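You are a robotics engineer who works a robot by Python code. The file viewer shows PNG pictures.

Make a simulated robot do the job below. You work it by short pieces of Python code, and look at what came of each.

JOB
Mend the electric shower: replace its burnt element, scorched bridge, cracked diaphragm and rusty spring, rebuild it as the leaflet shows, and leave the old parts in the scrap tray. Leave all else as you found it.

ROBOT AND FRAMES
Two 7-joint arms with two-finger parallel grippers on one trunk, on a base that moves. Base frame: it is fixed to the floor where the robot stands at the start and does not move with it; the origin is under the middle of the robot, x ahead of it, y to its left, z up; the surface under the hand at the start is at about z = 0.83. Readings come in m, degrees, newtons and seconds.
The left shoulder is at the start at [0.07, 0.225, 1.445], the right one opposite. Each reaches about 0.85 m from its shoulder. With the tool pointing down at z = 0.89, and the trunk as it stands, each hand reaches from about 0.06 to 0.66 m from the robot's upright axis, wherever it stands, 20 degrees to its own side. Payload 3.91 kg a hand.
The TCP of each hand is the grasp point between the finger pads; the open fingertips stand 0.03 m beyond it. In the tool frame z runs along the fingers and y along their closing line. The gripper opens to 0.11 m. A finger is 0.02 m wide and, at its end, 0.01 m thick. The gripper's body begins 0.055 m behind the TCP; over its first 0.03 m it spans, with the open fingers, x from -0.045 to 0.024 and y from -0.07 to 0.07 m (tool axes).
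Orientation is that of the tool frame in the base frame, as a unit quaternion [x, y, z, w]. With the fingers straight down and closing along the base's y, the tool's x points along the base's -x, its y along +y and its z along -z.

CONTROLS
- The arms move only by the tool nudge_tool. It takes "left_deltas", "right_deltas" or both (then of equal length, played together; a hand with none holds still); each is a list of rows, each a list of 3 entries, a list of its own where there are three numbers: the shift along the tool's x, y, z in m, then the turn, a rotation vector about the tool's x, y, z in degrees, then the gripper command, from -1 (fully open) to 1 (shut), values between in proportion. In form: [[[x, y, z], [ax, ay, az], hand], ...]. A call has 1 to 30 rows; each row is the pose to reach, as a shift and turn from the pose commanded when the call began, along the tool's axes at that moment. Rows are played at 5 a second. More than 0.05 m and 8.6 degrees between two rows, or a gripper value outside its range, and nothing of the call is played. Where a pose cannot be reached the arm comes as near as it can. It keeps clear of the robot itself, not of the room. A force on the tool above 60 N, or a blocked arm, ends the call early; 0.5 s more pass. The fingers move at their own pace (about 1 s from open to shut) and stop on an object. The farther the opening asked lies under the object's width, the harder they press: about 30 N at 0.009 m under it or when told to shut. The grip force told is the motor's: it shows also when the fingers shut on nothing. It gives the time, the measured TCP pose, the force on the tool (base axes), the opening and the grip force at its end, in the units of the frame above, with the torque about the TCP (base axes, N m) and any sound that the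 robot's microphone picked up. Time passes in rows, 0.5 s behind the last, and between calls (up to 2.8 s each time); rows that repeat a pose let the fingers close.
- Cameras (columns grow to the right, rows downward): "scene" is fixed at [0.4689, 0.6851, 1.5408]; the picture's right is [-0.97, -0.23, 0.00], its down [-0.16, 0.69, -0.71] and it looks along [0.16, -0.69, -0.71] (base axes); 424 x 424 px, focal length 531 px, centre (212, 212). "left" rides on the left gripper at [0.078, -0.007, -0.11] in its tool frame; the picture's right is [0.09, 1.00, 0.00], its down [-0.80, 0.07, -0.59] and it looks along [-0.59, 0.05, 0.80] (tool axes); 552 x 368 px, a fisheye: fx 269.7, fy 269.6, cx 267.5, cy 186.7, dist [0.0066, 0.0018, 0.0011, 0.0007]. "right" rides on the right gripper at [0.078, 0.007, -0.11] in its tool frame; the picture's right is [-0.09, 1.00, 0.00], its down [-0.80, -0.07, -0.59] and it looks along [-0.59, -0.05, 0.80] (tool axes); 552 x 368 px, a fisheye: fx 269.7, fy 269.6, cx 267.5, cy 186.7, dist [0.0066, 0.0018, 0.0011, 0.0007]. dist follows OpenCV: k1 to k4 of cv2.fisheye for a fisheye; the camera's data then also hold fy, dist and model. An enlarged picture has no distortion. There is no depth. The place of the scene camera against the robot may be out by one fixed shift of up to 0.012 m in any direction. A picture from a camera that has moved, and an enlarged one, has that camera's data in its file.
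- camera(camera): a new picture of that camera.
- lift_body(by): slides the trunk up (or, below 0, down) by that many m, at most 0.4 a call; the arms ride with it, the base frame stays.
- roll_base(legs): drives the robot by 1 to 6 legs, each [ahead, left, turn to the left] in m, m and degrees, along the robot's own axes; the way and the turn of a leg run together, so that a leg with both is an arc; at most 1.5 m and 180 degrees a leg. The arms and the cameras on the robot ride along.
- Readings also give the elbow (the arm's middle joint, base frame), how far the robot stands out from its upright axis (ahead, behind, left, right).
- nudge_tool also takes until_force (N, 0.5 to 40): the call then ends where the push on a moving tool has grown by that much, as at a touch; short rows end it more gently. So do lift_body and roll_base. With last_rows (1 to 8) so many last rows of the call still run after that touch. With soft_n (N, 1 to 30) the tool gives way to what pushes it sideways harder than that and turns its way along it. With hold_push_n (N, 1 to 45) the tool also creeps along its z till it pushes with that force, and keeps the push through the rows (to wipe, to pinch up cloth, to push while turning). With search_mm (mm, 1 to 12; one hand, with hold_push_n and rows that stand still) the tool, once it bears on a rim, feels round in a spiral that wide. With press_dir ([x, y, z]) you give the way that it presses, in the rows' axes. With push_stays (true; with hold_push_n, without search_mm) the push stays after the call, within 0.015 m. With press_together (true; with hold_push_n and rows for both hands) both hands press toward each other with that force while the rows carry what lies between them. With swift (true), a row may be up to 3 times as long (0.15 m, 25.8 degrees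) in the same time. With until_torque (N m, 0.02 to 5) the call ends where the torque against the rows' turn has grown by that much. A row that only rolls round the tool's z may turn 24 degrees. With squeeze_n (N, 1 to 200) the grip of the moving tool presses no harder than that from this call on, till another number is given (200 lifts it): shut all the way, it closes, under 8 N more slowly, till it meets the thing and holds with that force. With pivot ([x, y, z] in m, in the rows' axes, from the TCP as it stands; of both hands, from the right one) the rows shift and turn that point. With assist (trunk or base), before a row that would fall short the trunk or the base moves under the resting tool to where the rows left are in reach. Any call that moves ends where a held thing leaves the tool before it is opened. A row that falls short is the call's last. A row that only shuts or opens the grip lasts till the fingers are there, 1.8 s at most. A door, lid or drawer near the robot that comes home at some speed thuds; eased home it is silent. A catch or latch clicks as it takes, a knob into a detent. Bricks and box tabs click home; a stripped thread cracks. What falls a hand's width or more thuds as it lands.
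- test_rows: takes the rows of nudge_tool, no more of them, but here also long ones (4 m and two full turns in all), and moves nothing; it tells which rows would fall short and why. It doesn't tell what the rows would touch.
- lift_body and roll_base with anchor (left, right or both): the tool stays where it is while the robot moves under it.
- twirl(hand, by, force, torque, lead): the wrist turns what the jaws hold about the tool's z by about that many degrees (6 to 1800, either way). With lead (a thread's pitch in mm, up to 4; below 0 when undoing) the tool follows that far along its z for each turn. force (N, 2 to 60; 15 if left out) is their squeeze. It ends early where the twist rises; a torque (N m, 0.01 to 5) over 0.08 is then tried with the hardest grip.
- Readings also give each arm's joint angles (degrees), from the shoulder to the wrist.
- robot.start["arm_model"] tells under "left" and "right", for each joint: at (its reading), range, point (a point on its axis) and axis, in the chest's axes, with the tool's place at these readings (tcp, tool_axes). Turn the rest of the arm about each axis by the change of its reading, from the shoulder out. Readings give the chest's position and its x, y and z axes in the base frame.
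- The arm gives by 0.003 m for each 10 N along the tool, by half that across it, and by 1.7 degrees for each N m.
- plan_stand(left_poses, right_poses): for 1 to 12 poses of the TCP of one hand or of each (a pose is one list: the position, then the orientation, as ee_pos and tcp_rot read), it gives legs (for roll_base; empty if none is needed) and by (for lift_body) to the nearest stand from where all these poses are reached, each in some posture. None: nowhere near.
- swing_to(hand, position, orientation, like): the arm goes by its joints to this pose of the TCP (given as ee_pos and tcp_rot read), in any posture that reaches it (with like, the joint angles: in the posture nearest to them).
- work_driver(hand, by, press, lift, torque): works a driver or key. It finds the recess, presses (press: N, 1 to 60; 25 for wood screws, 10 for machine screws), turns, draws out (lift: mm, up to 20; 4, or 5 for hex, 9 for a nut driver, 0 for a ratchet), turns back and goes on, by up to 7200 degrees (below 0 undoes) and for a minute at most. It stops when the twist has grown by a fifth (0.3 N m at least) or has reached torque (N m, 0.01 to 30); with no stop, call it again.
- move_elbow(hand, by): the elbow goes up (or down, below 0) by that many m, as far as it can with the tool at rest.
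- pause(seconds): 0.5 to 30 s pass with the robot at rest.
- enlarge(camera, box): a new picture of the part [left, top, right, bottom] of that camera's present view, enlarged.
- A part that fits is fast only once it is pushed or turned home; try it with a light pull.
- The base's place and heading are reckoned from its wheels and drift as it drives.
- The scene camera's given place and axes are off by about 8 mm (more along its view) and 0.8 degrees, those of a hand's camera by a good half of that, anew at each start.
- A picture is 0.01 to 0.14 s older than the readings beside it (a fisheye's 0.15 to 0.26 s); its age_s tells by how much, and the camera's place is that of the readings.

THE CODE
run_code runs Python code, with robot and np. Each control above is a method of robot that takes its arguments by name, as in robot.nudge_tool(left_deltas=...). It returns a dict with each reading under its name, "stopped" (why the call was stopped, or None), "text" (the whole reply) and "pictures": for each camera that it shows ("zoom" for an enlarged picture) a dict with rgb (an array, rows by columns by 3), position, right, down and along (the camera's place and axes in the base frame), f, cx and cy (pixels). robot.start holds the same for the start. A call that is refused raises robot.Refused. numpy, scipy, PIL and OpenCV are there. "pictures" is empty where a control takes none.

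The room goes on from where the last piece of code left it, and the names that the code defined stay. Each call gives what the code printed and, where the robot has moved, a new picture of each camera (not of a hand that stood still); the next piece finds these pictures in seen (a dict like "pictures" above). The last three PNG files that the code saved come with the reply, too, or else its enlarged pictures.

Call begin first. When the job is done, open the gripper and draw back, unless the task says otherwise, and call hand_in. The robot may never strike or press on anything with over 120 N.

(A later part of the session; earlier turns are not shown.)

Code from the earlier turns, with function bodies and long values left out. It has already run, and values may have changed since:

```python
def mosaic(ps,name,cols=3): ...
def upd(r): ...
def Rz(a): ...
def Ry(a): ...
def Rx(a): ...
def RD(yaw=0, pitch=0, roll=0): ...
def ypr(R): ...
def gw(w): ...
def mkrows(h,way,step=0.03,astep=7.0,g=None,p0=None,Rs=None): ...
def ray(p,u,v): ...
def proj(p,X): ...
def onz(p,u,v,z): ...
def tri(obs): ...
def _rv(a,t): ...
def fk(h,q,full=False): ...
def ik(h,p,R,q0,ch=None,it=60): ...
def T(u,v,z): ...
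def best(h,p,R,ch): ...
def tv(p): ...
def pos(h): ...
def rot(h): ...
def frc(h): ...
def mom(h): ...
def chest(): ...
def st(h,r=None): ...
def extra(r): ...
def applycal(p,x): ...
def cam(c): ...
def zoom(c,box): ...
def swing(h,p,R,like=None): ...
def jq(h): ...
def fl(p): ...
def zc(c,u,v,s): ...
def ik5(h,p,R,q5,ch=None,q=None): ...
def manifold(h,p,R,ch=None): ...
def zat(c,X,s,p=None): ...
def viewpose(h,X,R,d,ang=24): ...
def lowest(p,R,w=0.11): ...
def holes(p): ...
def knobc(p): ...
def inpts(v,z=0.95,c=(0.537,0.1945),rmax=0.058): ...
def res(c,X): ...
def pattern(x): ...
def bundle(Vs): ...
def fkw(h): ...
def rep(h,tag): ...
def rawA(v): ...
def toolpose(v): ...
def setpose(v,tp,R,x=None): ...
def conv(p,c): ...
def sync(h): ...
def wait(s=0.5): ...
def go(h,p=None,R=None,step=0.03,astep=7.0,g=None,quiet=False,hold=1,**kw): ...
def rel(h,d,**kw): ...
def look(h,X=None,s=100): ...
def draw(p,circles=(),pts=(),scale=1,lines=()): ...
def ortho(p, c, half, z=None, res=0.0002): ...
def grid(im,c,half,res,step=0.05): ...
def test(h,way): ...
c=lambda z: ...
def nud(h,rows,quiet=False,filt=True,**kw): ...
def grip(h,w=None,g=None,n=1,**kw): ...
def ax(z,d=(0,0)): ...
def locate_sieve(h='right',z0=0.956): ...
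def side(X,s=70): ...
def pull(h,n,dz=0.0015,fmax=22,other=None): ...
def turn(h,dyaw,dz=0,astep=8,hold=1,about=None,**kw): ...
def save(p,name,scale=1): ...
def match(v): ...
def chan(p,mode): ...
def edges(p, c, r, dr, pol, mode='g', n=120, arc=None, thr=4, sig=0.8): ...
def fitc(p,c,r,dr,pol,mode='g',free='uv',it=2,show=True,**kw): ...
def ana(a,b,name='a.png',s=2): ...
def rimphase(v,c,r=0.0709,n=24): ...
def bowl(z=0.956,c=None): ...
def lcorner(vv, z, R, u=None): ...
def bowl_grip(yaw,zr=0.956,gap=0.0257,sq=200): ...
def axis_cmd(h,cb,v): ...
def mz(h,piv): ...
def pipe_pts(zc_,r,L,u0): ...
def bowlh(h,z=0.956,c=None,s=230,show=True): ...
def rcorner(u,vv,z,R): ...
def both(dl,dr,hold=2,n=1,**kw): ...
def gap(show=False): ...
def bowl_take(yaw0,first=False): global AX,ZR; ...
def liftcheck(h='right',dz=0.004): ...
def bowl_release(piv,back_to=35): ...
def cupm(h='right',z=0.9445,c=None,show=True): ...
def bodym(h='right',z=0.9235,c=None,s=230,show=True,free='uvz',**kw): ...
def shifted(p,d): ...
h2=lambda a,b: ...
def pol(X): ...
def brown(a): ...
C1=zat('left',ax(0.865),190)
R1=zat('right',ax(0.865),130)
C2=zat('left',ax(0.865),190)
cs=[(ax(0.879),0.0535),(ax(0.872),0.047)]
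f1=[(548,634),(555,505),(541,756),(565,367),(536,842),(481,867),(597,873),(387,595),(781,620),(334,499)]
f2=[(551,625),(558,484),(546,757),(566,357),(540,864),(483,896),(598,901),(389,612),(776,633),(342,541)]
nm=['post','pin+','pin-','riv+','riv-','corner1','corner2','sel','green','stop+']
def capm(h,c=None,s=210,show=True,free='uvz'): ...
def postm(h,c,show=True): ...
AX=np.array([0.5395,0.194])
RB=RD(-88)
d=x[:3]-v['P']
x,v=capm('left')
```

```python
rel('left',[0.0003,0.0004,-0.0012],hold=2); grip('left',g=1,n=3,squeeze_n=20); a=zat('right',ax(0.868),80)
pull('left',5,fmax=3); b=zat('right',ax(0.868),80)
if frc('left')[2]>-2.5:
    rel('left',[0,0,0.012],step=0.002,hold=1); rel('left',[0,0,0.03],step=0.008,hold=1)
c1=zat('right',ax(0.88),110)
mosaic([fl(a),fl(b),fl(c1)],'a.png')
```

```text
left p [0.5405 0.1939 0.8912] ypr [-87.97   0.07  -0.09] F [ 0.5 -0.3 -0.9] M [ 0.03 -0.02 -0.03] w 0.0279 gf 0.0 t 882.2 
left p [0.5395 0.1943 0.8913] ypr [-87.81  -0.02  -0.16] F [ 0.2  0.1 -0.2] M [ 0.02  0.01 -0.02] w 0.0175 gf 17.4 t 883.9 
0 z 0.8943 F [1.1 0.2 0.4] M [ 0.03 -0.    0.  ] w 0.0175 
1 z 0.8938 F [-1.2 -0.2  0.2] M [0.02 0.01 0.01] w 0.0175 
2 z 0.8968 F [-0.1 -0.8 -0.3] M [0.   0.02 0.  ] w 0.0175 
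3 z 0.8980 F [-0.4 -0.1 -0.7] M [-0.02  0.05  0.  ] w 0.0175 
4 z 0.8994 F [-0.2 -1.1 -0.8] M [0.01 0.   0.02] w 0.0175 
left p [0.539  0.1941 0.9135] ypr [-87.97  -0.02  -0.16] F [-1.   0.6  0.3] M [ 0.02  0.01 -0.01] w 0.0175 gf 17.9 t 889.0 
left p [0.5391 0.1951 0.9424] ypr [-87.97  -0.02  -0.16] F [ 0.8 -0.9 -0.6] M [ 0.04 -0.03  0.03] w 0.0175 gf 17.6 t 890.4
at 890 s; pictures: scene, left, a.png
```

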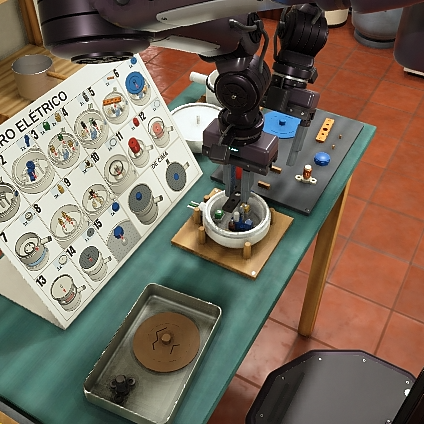

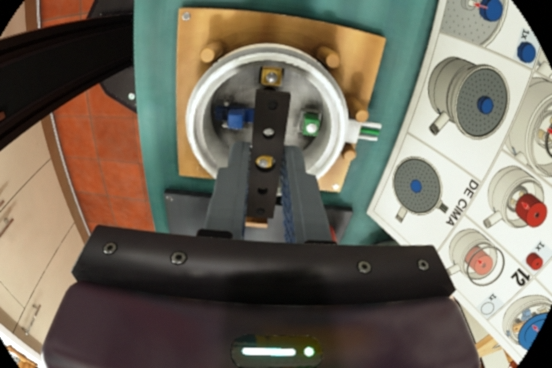

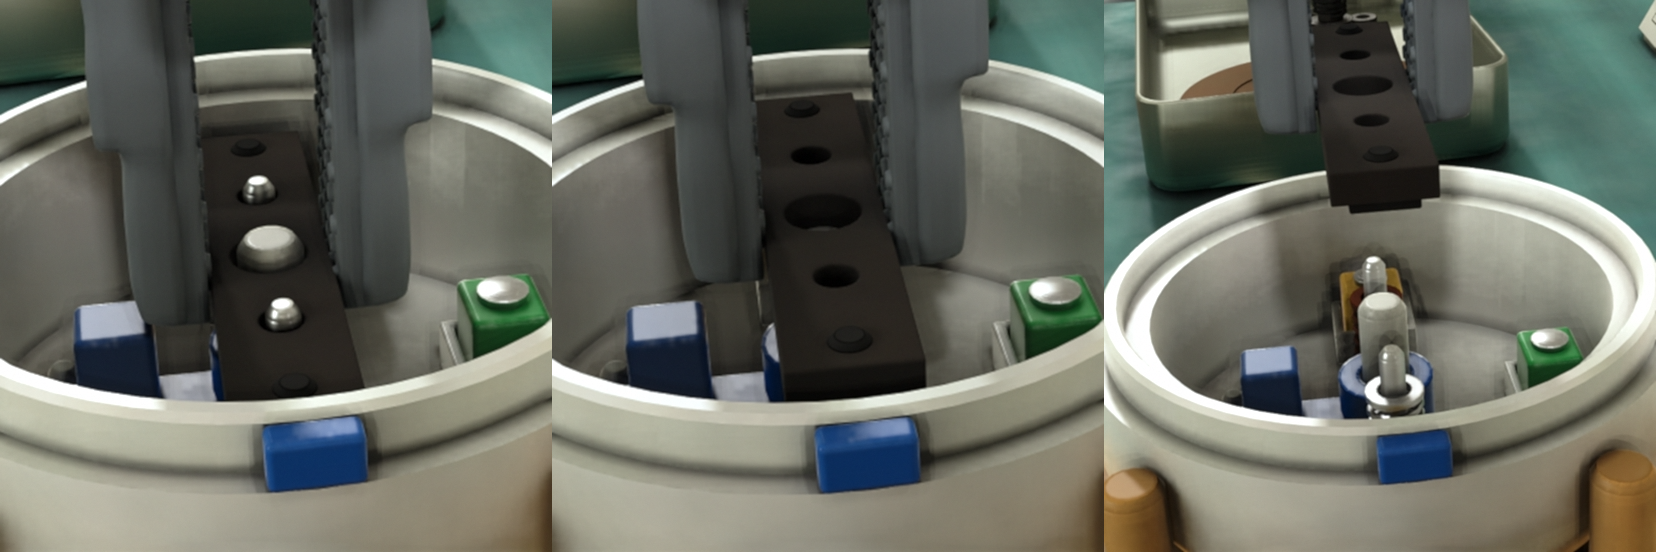

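```python
go('left',[0.492,0.515,0.95],RD(-90),step=0.025,hold=0); go('left',[0.492,0.515,0.88],RD(-90),step=0.012,hold=1)
r=go('left',[0.492,0.515,0.85],RD(-90),step=0.0015,until_force=2); wait(0.5); st('left')
grip('left',w=0.026,n=3); rel('left',[0,0,0.07],step=0.012,hold=1); pl=cam('left')
go('left',[0.53,0.32,0.96],RD(-88,0),g=gw(0.04),squeeze_n=200); go('left',ax(0.925,(0,0.019)),RB,step=0.02,hold=3)
x,v=capm('left'); D1=zat('left',ax(0.86),150); D1['x']=x
mosaic([pl,D1,fl(zat('right',ax(0.862),70))],'a.png'); save(D1,'b.png',2)
```

```text
left p [0.4932 0.5163 0.951 ] ypr [-90.1    0.02   0.16] F [ 0.1 -0.3 -0.1] M [-0.02 -0.03 -0.05] w 0.0175 gf 17.9 t 894.1 
left p [0.4884 0.5137 0.8804] ypr [-90.1   0.    0. ] F [ 0.1 -0.2  0.7] M [0.02 0.01 0.02] w 0.0175 gf 17.3 t 895.7 
  >> stopped in row 16 (left hand): the force on the tool changed by as much as was asked; the commanded pose now lies on the row's line, as far along as the tool got
left p [0.4905 0.5133 0.8608] ypr [-90.1   0.    0. ] F [ 1.2 -0.8 -0.1] M [ 0.01 -0.01  0.  ] w 0.0175 gf 17.9 t 899.4 STOP stopped in row 16 (left hand): the force on the tool changed by as much as was asked; the commanded pose now lies on the row's line, as far along as the tool got
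left p [0.4905 0.5134 0.8608] ypr [-90.1   0.    0. ] F [-0.6 -0.4  0.3] M [-0.03  0.    0.03] w 0.0175 gf 17.7 t 899.9 
left p [0.4909 0.5131 0.8597] ypr [-90.1   0.    0. ] F [0.1 0.7 0.5] M [0.02 0.02 0.03] w 0.0258 gf 0.1 t 901.8 
left p [0.4894 0.5157 0.9313] ypr [-90.1    0.02   0.16] F [0.6 0.2 0.5] M [-0.01 -0.   -0.01] w 0.0258 gf 0.1 t 903.3 
left p [0.5318 0.3189 0.9586] ypr [-87.97   0.07  -0.09] F [ 0.5 -0.5 -0.5] M [ 0.02  0.01 -0.02] w 0.0395 gf 0.1 t 905.3 
left p [0.5406 0.2143 0.9212] ypr [-87.97   0.07  -0.09] F [0.5 0.8 0.9] M [ 0.01 -0.05  0.01] w 0.0395 gf 0.0 t 908.0 
  circle [0.5398 0.1927 0.8723 0.047 ] rel [ -1.59 -21.83 -49.6 ] n 83 / 85 rms 0.13
at 908 s; pictures: scene, left, a.png, b.png
```

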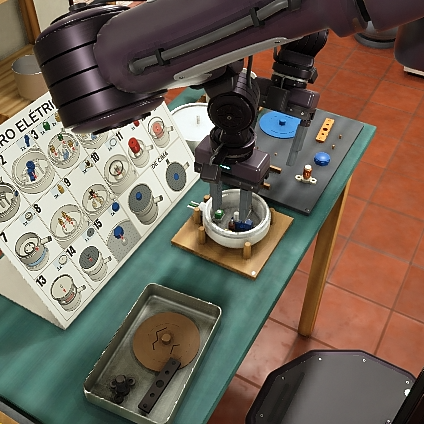

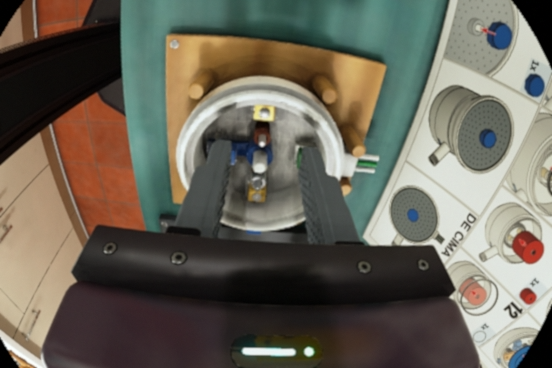

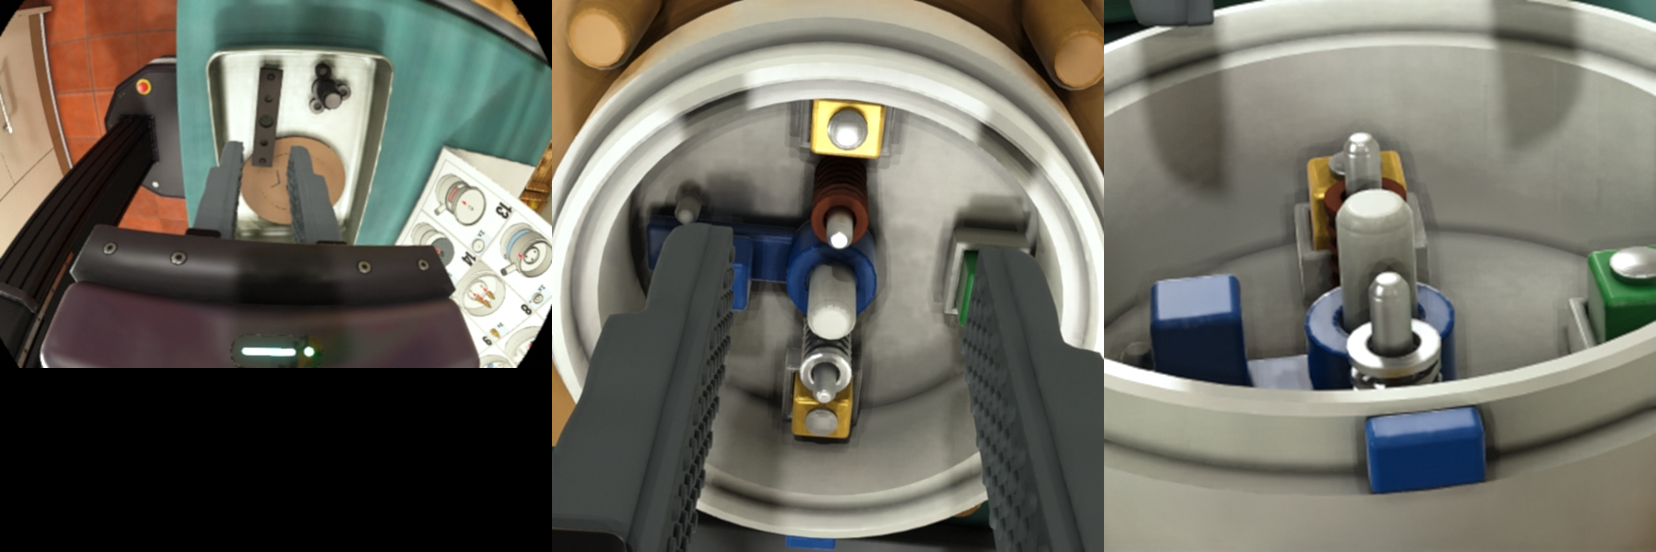

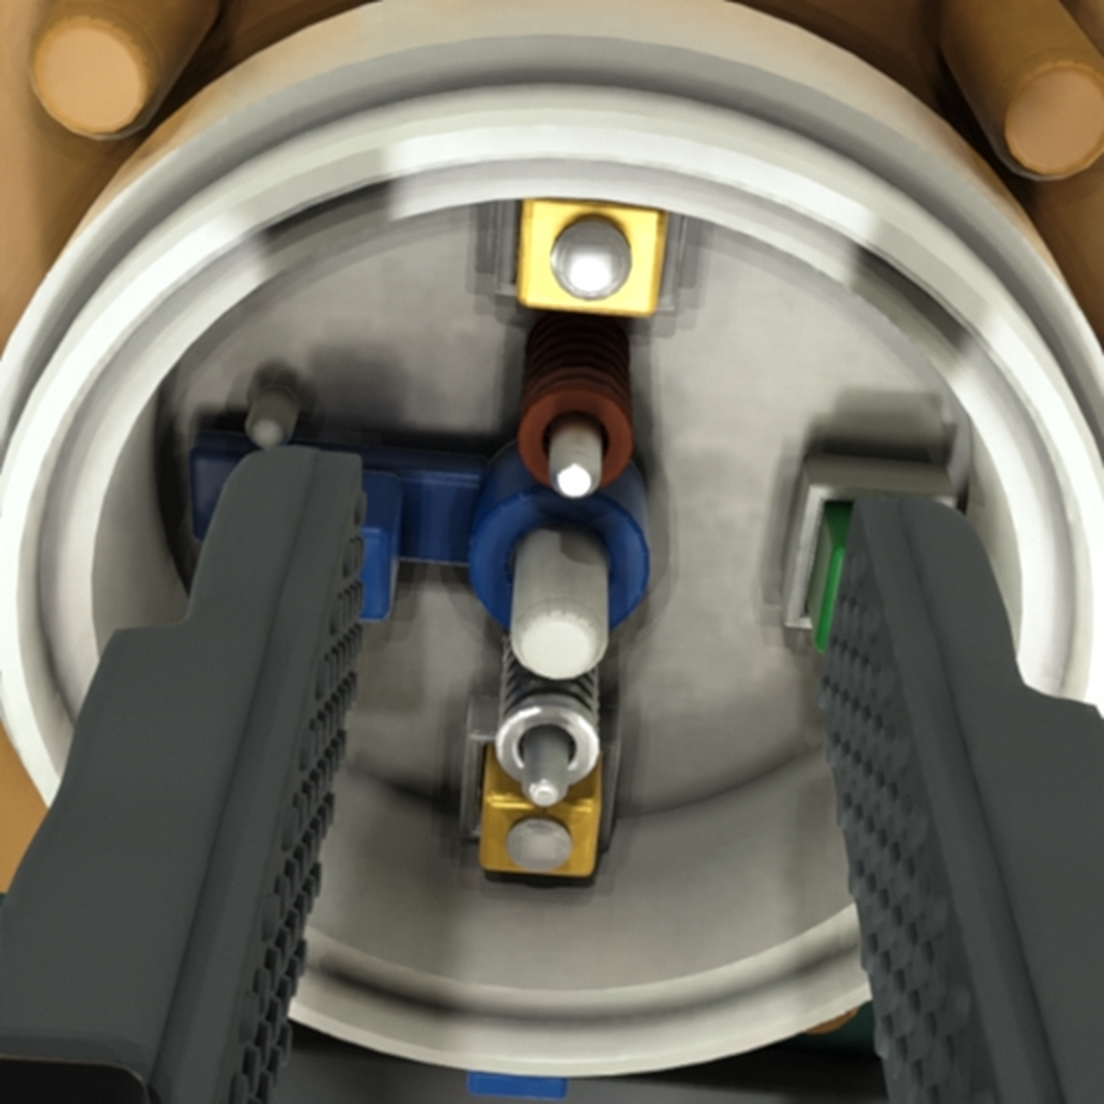

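```python
def onv(p,u,v,vv):
    o,d=ray(p,u,v); return o+d*(vv-o[1])/d[1]
x=D1['x']; c0=x[:2]
Rr=zat('right',ax(0.862),70)
pt=onz(D1,*h2(574,482),0.872); pm=onz(D1,*h2(543,793),0.872); pc=onz(D1,*h2(559,642),0.872); print('pin+',(pt-[*c0,0])*1000,'pin-',(pm-[*c0,0])*1000,'post',(pc-[*c0,0])*1000)
print('rust top',onv(D1,*h2(576,437),pt[1]),'good top',onv(D1,*h2(548,746),pm[1]),'hub top',onv(D1,*h2(560,562),pc[1]))
for z in (0.858,0.860,0.862): print(z,'term edge',(onz(D1,*h2(519,307),z)-[*c0,0])*1000,(onz(D1,*h2(657,316),z)-[*c0,0])*1000,'centre',(onz(D1,*h2(591,258),z)-[*c0,0])*1000,'other',(onz(D1,*h2(539,843),z)-[*c0,0])*1000)
s=fitc(D1,[*pt[:2],0.863],0.0055,0.0015,0,'g',free='uvr',thr=1)
s=fitc(D1,[*pm[:2],0.863],0.0055,0.0015,-1,'g',free='uvr',thr=1)
```

```text
pin+ [ -0.663   19.1724 872.    ] pin- [  0.5307 -18.5597 872.    ] post [  0.0119   0.8913 872.    ]
rust top [0.5392 0.2118 0.8623] good top [0.5406 0.1741 0.8632] hub top [0.5396 0.1936 0.8557]
0.858 term edge [ -7.652   30.3058 858.    ] [  5.9853  31.1628 858.    ] centre [ -1.2371  36.1746 858.    ] other [  1.701  -36.6898 858.    ]
0.86 term edge [ -7.664   31.1272 860.    ] [  5.8155  31.9742 860.    ] centre [ -1.3234  36.928  860.    ] other [  1.5807 -35.0937 860.    ]
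0.862 term edge [ -7.6761  31.9485 862.    ] [  5.6457  32.7856 862.    ] centre [ -1.4096  37.6814 862.    ] other [  1.4605 -33.4975 862.    ]
  circle [0.5391 0.2117 0.863  0.0057] rel [ -2.28  -2.83 -58.92] n 116 / 117 rms 0.12
  circle [0.5406 0.1737 0.863  0.0058] rel [ -0.8  -40.82 -58.92] n 108 / 110 rms 0.09
at 908 s; pictures: 1161_zoom.png
```

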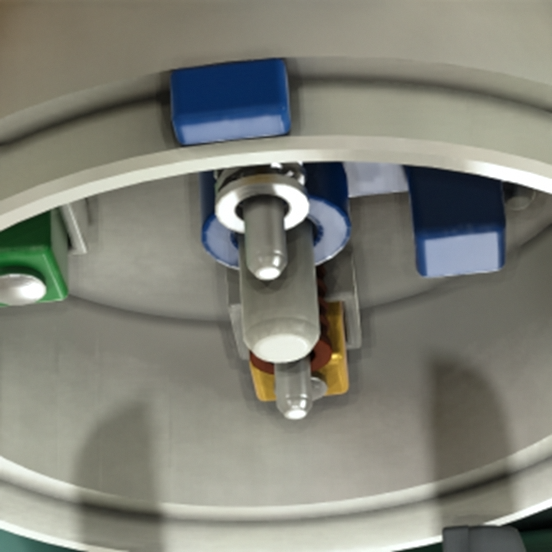

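```python
OFFP=np.array([-0.00063,0.019,0]); AX=c0.copy()
d=x[:3]-D1['P']
rel('left',d+OFFP+[0,0,0.024],step=0.007,hold=3,g=gw(0.022)); x,v=capm('left'); d=x[:3]-v['P']
rel('left',d+OFFP+[0,0,0.0145],step=0.002,hold=3,until_force=2); x,v=capm('left'); d=x[:3]-v['P']
if abs(d[0]+OFFP[0])>0.0005: rel('left',[d[0]+OFFP[0],0,0],hold=2)
grip('left',g=1,n=3,squeeze_n=12); wait(0.5); st('left'); a=zat('left',ax(0.862,(0,0.019)),70)
pull('left',5,fmax=3); b=zat('right',ax(0.868),70)
mosaic([a,fl(b)],'a.png',2)
```

```text
left p [0.539  0.2126 0.8988] ypr [-87.97   0.07  -0.09] F [0.1 0.  0.7] M [0.01 0.   0.03] w 0.0213 gf 0.0 t 909.5 
  circle [0.5394 0.1938 0.8728 0.047 ] rel [  0.71 -18.99 -25.57] n 76 / 79 rms 0.04
left p [0.5384 0.2112 0.8883] ypr [-87.97   0.07  -0.09] F [-0.5 -0.   0. ] M [-0.01 -0.04 -0.01] w 0.0213 gf 0.0 t 911.5 
  circle [0.5388 0.1929 0.8733 0.047 ] rel [  0.4  -17.64 -14.25] n 69 / 72 rms 0.09
left p [0.5393 0.2115 0.8883] ypr [-87.97  -0.02  -0.16] F [-0.3  0.3  1.4] M [-0.01 -0.01  0.  ] w 0.0106 gf 12.1 t 913.1 
left p [0.5393 0.2116 0.8883] ypr [-87.97  -0.02  -0.16] F [ 0.9 -0.2  1.3] M [-0.04 -0.01 -0.04] w 0.0106 gf 13.2 t 913.6 
0 z 0.8891 F [ 0.4 -0.7  0.7] M [-0.01 -0.01 -0.01] w 0.0106 
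1 z 0.8931 F [ 0.2 -0.1 -0.9] M [ 0.02 -0.   -0.04] w 0.0106 
2 z 0.8913 F [-0.3 -0.1 -0.1] M [ 0.04 -0.01  0.02] w 0.0106 
3 z 0.8936 F [0.9 0.7 0.1] M [ 0.03  0.03 -0.01] w 0.0106 
4 z 0.8945 F [-0.2  0.9 -0.2] M [0.02 0.02 0.02] w 0.0106
at 917 s; pictures: scene, left, a.png
```

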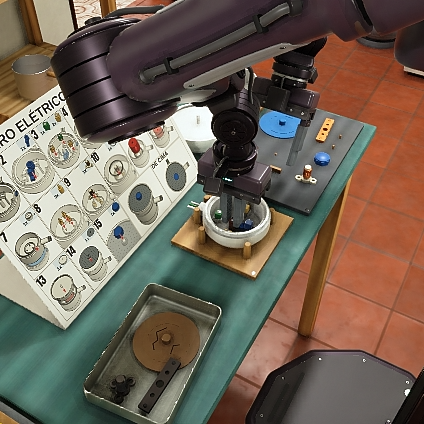

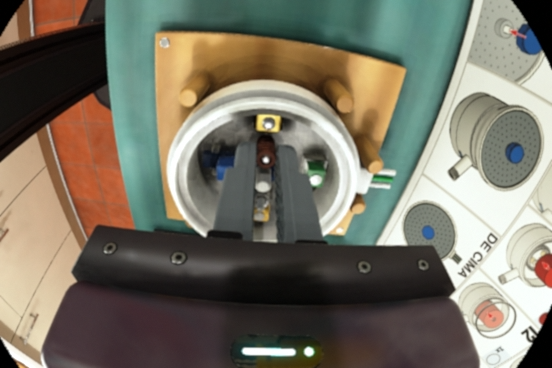

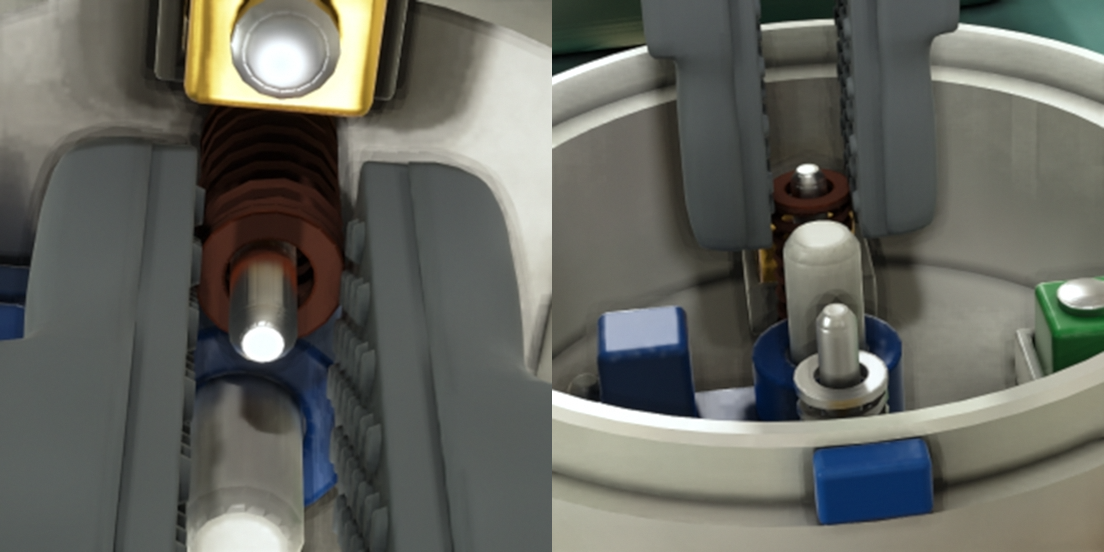

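```python
rel('left',[0,0,0.026],step=0.002,hold=1); a=zat('right',ax(0.88),80); rel('left',[0,0,0.04],step=0.01,hold=0)
go('left',[0.548,0.507,0.96],RD(-90),step=0.025,hold=0); go('left',[0.548,0.507,0.895],RD(-90),step=0.012,hold=1)
r=go('left',[0.548,0.507,0.865],RD(-90),step=0.0013,until_force=1.8); wait(0.5); st('left')
grip('left',w=0.02,n=3); rel('left',[0,0,0.07],step=0.01,hold=2); pl=zoom('left',[150,0,380,230])
mosaic([fl(a),pl],'a.png',2)
```

```text
left p [0.5386 0.2117 0.9208] ypr [-87.81  -0.11  -0.23] F [1.1 0.3 0. ] M [ 0.03 -0.   -0.02] w 0.0106 gf 12.8 t 920.3 
left p [0.5379 0.2134 0.9612] ypr [-87.81  -0.11  -0.23] F [-0.2 -0.1 -1. ] M [-0.02  0.03 -0.01] w 0.0106 gf 12.6 t 921.5 
left p [0.548  0.5066 0.9616] ypr [-89.69   0.09   0.07] F [-0.3 -0.2  0.3] M [ 0.01  0.   -0.01] w 0.0106 gf 12.2 t 924.9 
left p [0.5481 0.507  0.8943] ypr [-89.69   0.09   0.07] F [-0.4  0.2  0.5] M [-0.01  0.03  0.04] w 0.0106 gf 12.7 t 926.6 
  >> stopped in row 19 (left hand): the force on the tool changed by as much as was asked; the commanded pose now lies on the row's line, as far along as the tool got
left p [0.5489 0.5073 0.8737] ypr [-90.51   0.07  -0.09] F [ 0.2 -1.4  0.2] M [-0.01 -0.01  0.03] w 0.0106 gf 12.4 t 930.8 STOP stopped in row 19 (left hand): the force on the tool changed by as much as was asked; the commanded pose now lies on the row's line, as far along as the tool got
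left p [0.5482 0.506  0.8733] ypr [-90.51   0.07  -0.09] F [1.1 1.2 0.5] M [ 0.    0.   -0.03] w 0.0106 gf 12.2 t 931.4 
left p [0.5486 0.5067 0.8746] ypr [-90.51   0.07  -0.09] F [ 0.7 -0.5  0.4] M [-0.03  0.01  0.01] w 0.0196 gf 0.0 t 933.3 
left p [0.5479 0.5066 0.9449] ypr [-90.51   0.07  -0.09] F [ 0.9 -0.6  0. ] M [ 0.02  0.01 -0.02] w 0.0196 gf 0.0 t 935.2
at 935 s; pictures: scene, left, a.png
```

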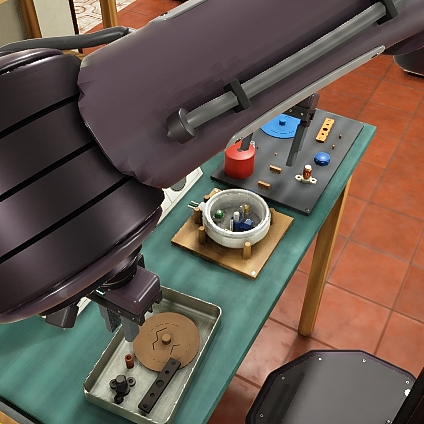

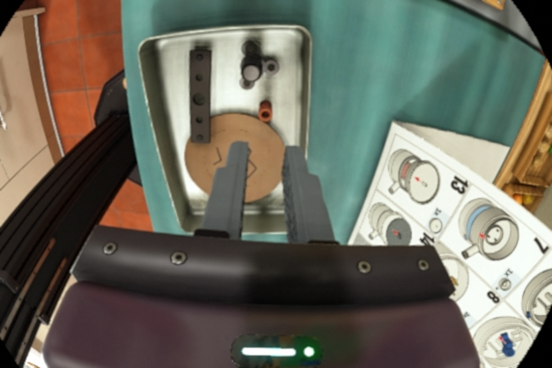

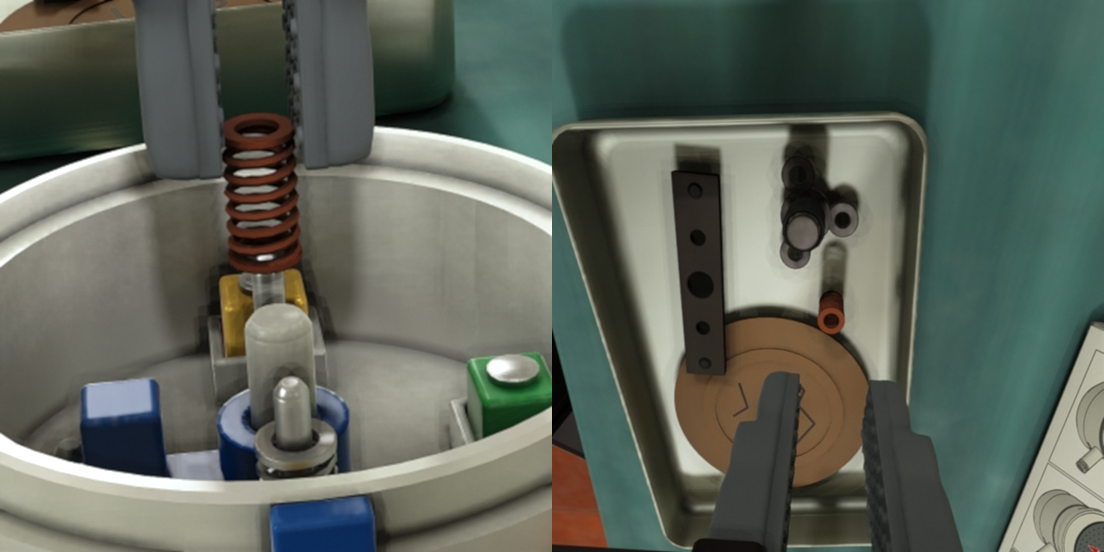

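```python
import inspect
st('left'); st('right')
sc=cam('scene'); save(sc,'sc.png',2)
```

```text
left p [0.5479 0.5066 0.9449] ypr [-90.51   0.07  -0.09] F [ 0.9 -0.6  0. ] M [ 0.02  0.01 -0.02] w 0.0196 gf 0.0 t 935.2 
right p [0.5363 0.0751 0.9504] ypr [ 90.01 -29.84   0.31] F [-0.4  0.1  0.1] M [0.01 0.01 0.  ] w 0.0796 gf 0.0 t 935.2
at 935 s; pictures: sc.png
```

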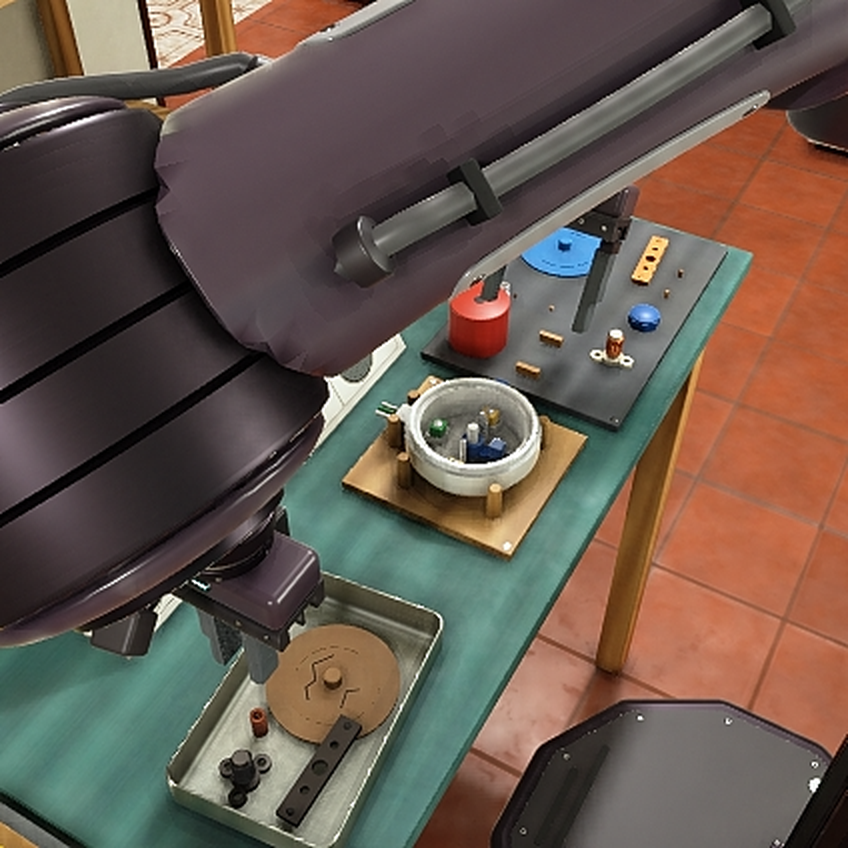

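```python
go('right',[0.56,0.04,1.0],RD(90,0),g=gw(0.03))
go('right',[0.612,-0.023,0.955],RD(90,0),hold=3)
go('left',[0.54,0.42,0.98],RD(-90,-15),g=gw(0.08),squeeze_n=200)
go('left',[0.54,0.315,0.95],RD(-90,-30),hold=3)
a=cam('right'); b=zat('right',[0.615,-0.023,0.845],70,a); l=zat('left',ax(0.868),160)
save(a,'a.png',2); save(b,'b.png',2); save(l,'l.png',2)
print(b['rgb'].shape)
```

```text
right p [0.5611 0.0395 1.0007] ypr [89.9   0.05  0.32] F [ 0.   0.3 -0.1] M [ 0.    0.   -0.04] w 0.0303 gf 0.1 t 936.9 
right p [ 0.6113 -0.0229  0.956 ] ypr [90.31  0.16 -0.02] F [-0.6  0.2 -0.6] M [ 0.02 -0.02 -0.03] w 0.0303 gf 0.2 t 938.3 
left p [0.5403 0.4203 0.9826] ypr [-89.83 -15.01   0.04] F [ 1.3 -0.2  0. ] M [-0.02  0.02  0.  ] w 0.0801 gf 0.2 t 939.7 
left p [0.5412 0.3139 0.9513] ypr [-90.11 -30.23   0.05] F [ 0.2 -0.9  0.7] M [-0.02 -0.01 -0.04] w 0.0801 gf 0.2 t 941.3 
(552, 552, 3)
at 941 s; pictures: scene, right, left, a.png, b.png, l.png
```

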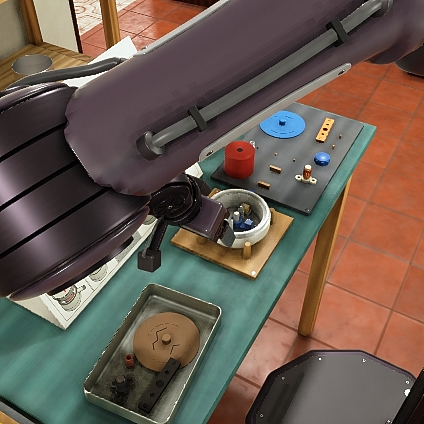

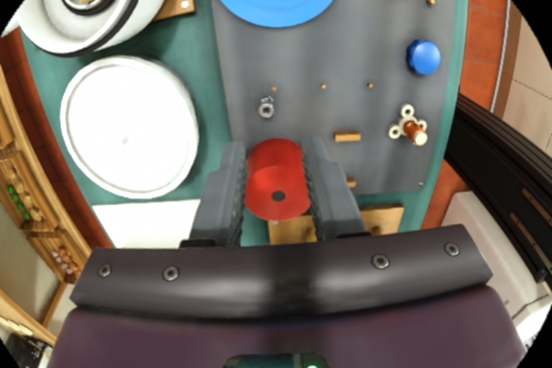

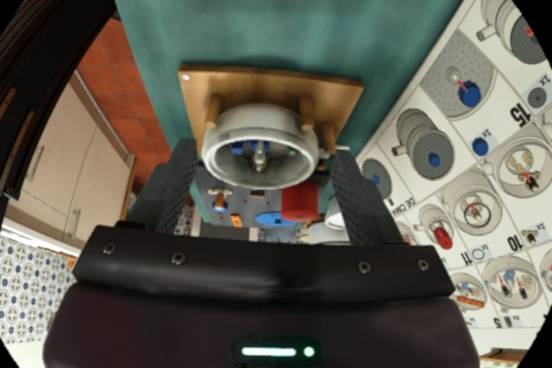

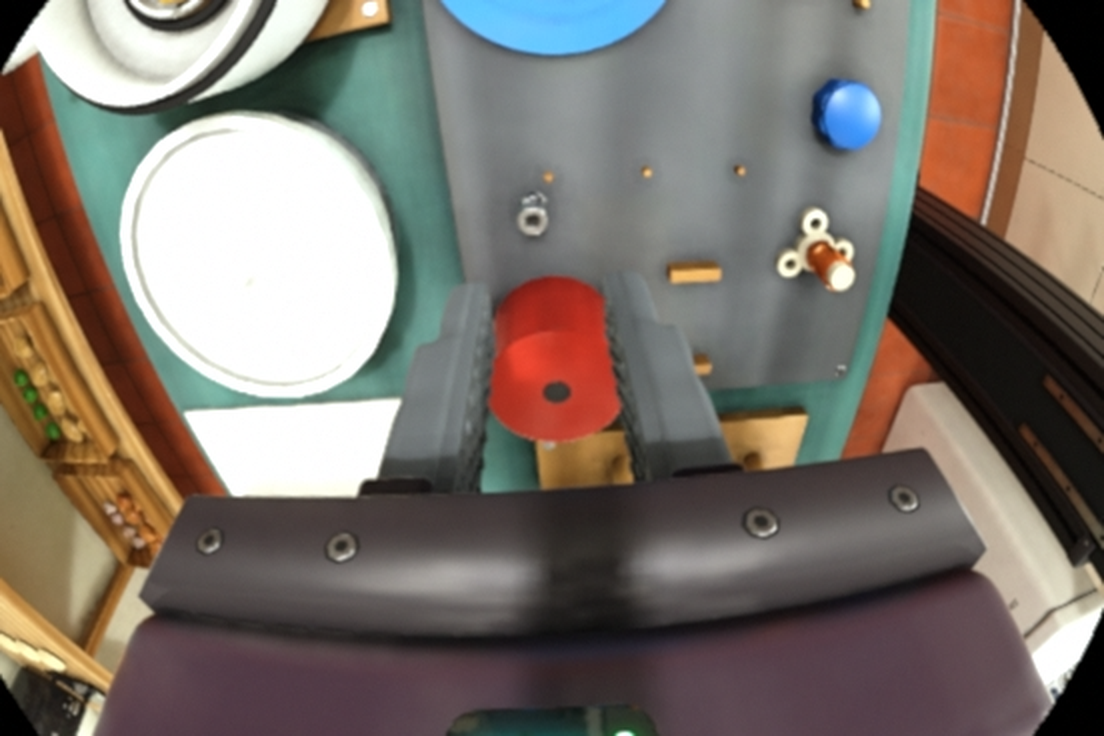

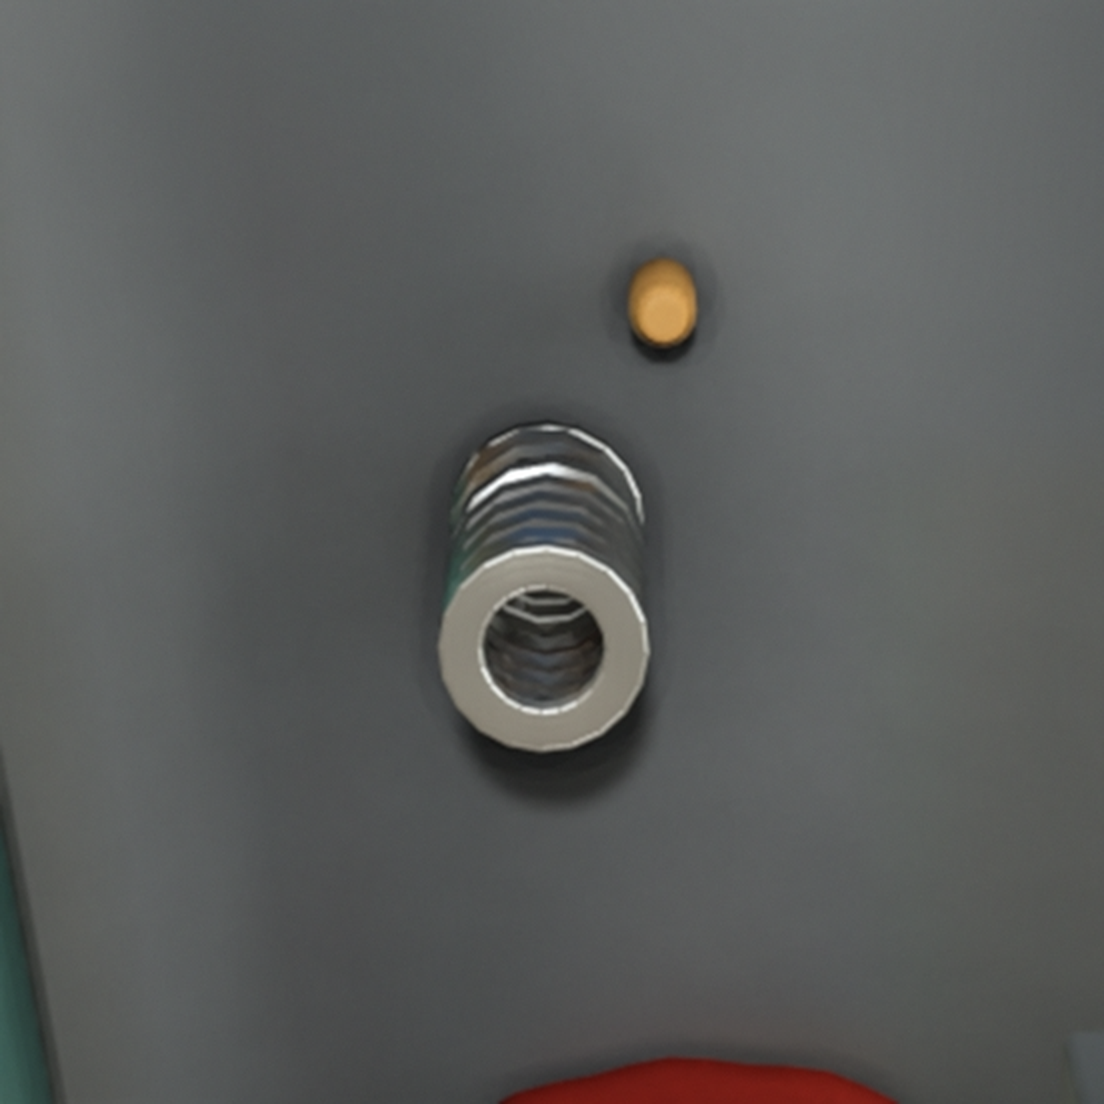

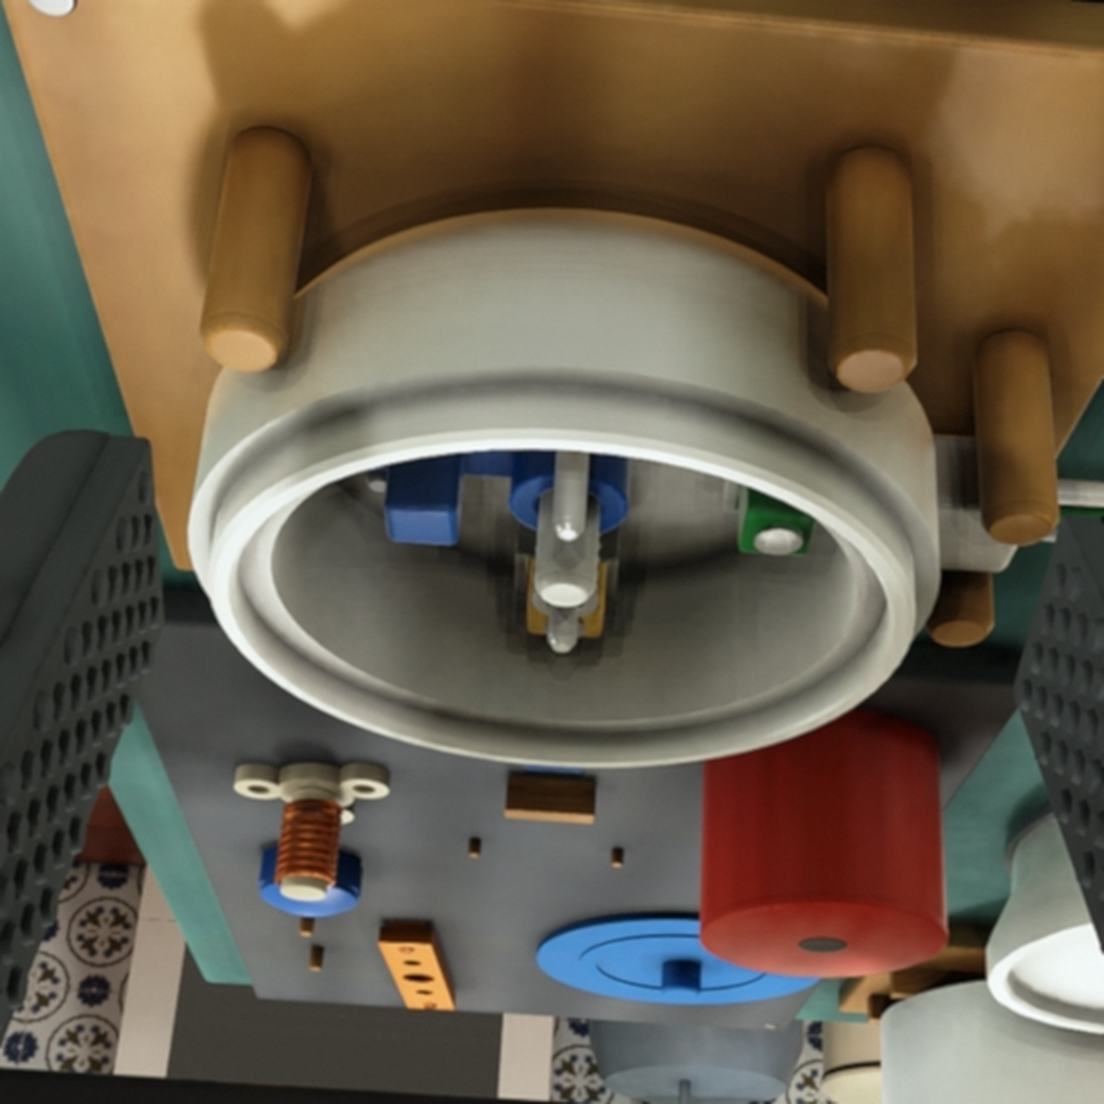

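```python
X=onz(b,*h2(544,649),0.853); print(X)
s1=fitc(b,X,0.00575,0.001,-1,'g',free='uvr',arc=[(-20,200)])
s1i=fitc(b,X,0.0034,0.0008,+1,'g',free='uvr')
go('right',[X[0],X[1],0.905],RD(90,0),hold=3)
b2=zat('right',X,70); save(b2,'b.png',2)
s2=fitc(b2,X,0.00575,0.0015,-1,'g',free='uvr',arc=[(-20,200)])
s2i=fitc(b2,s2[:3],0.0034,0.0008,+1,'g',free='uvr')
print(tri([(b,*proj(b,s1i[:3])),(b2,*proj(b2,s2i[:3]))]))
save(draw(b2,[(s2[:3],s2[3]),(s2i[:3],s2i[3])],[[b2['P'][0],b2['P'][1],0.853]],2),'b.png')
```

```text
[ 0.6157 -0.0217  0.853 ]
  circle [ 0.6158 -0.0217  0.853   0.0058] rel [   5.06    1.47 -103.25] n 73 / 73 rms 0.03
  circle [ 0.6158 -0.0217  0.853   0.0033] rel [   5.09    1.43 -103.25] n 120 / 120 rms 0.04
right p [ 0.614  -0.0234  0.9067] ypr [89.9  0.   0. ] F [0.9 0.5 0.6] M [-0.03 -0.01  0.01] w 0.0303 gf 0.1 t 942.6 
  circle [ 0.6165 -0.0223  0.853   0.0058] rel [  2.06   1.13 -53.26] n 73 / 73 rms 0.03
  circle [ 0.6165 -0.0224  0.853   0.0033] rel [  2.09   1.1  -53.26] n 120 / 120 rms 0.08
(array([ 0.6164, -0.0197,  0.8475]), [0.36, 0.36])
at 943 s; pictures: scene, right, b.png
```

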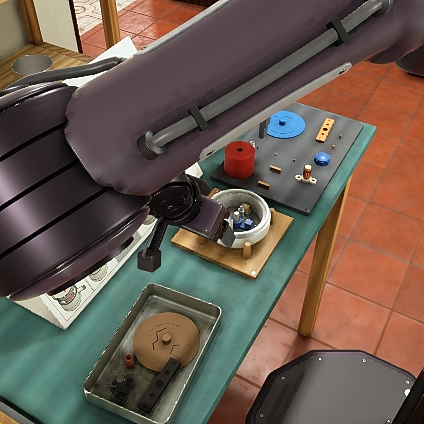

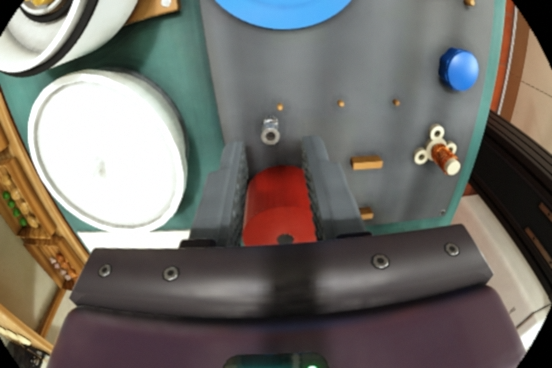

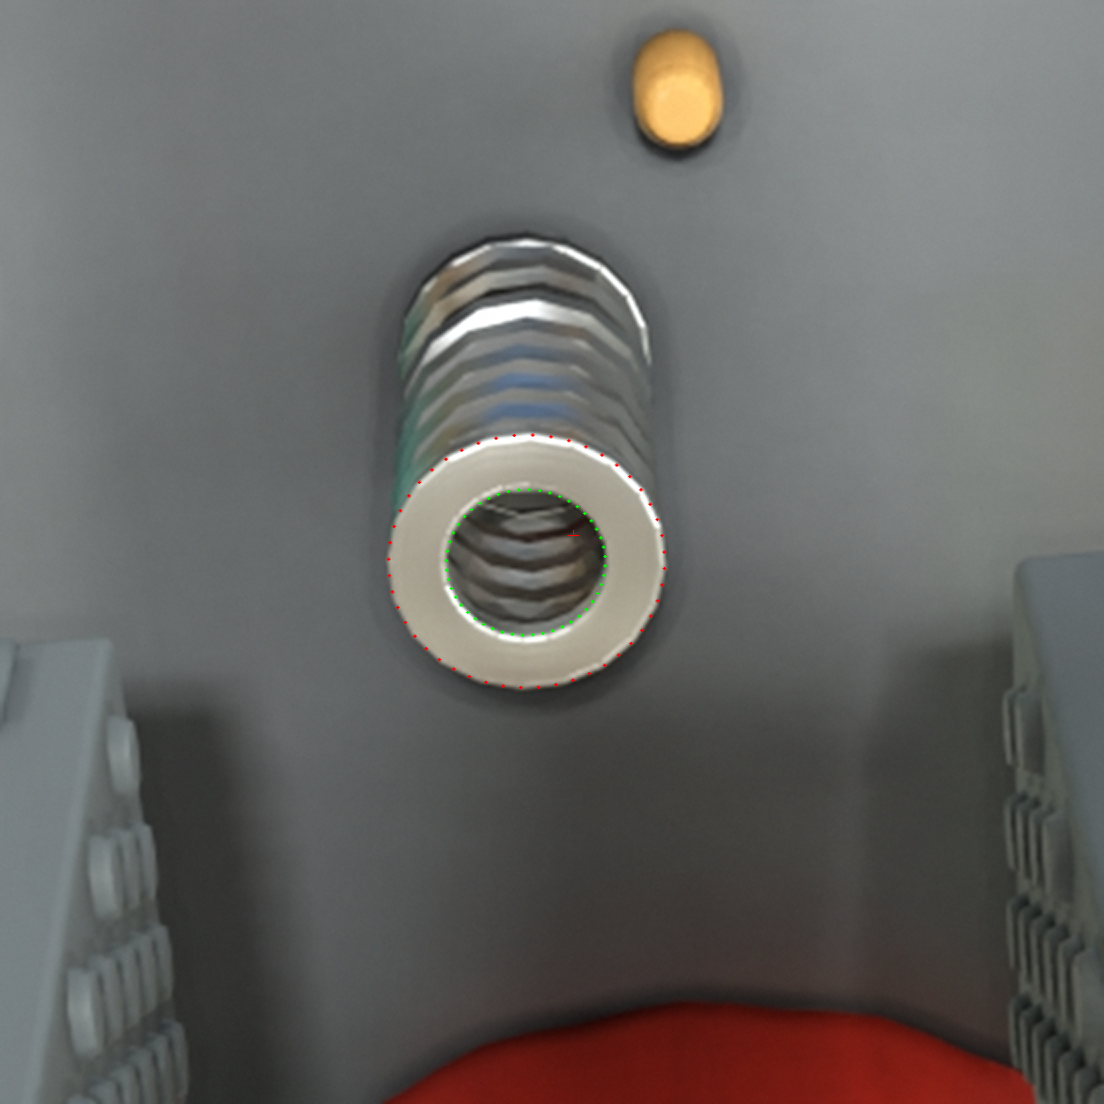

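```python
d=s2[:3]-b2['P']
rel('right',[d[0],d[1],-0.015],g=gw(0.024),hold=3)
def sprm(X,s=60,free='uv'):
    v=zat('right',X,s); x=fitc(v,X,0.0058,0.002,-1,'g',free=free,arc=[(-20,200)],show=False); x=fitc(v,x[:3],0.0058,0.0008,-1,'g',free='uvr'); return x,v
s3,b3=sprm(s2[:3])
d=s3[:3]-b3['P']
rel('right',[d[0],d[1],d[2]+0.0215],hold=3,step=0.008)
s4,b4=sprm(s3[:3],80)
save(draw(b4,[(s4[:3],s4[3])],[[b4['P'][0],b4['P'][1],0.853]],2),'b.png')
```

```text
right p [ 0.6165 -0.021   0.8903] ypr [90.06  0.09  0.07] F [-0.2  0.6 -0.7] M [-0.   -0.03  0.03] w 0.0246 gf 0.1 t 943.6 
  circle [ 0.616  -0.0222  0.853   0.0058] rel [ -0.98  -0.19 -37.59] n 120 / 120 rms 0.03
right p [ 0.6178 -0.0216  0.8758] ypr [90.06  0.09  0.07] F [-0.1  0.7 -0.7] M [-0.02  0.01 -0.01] w 0.0246 gf 0.1 t 944.9 
  circle [ 0.6168 -0.0217  0.853   0.0059] rel [ -0.52  -0.36 -22.22] n 112 / 112 rms 0.09
at 945 s; pictures: scene, right, b.png
```

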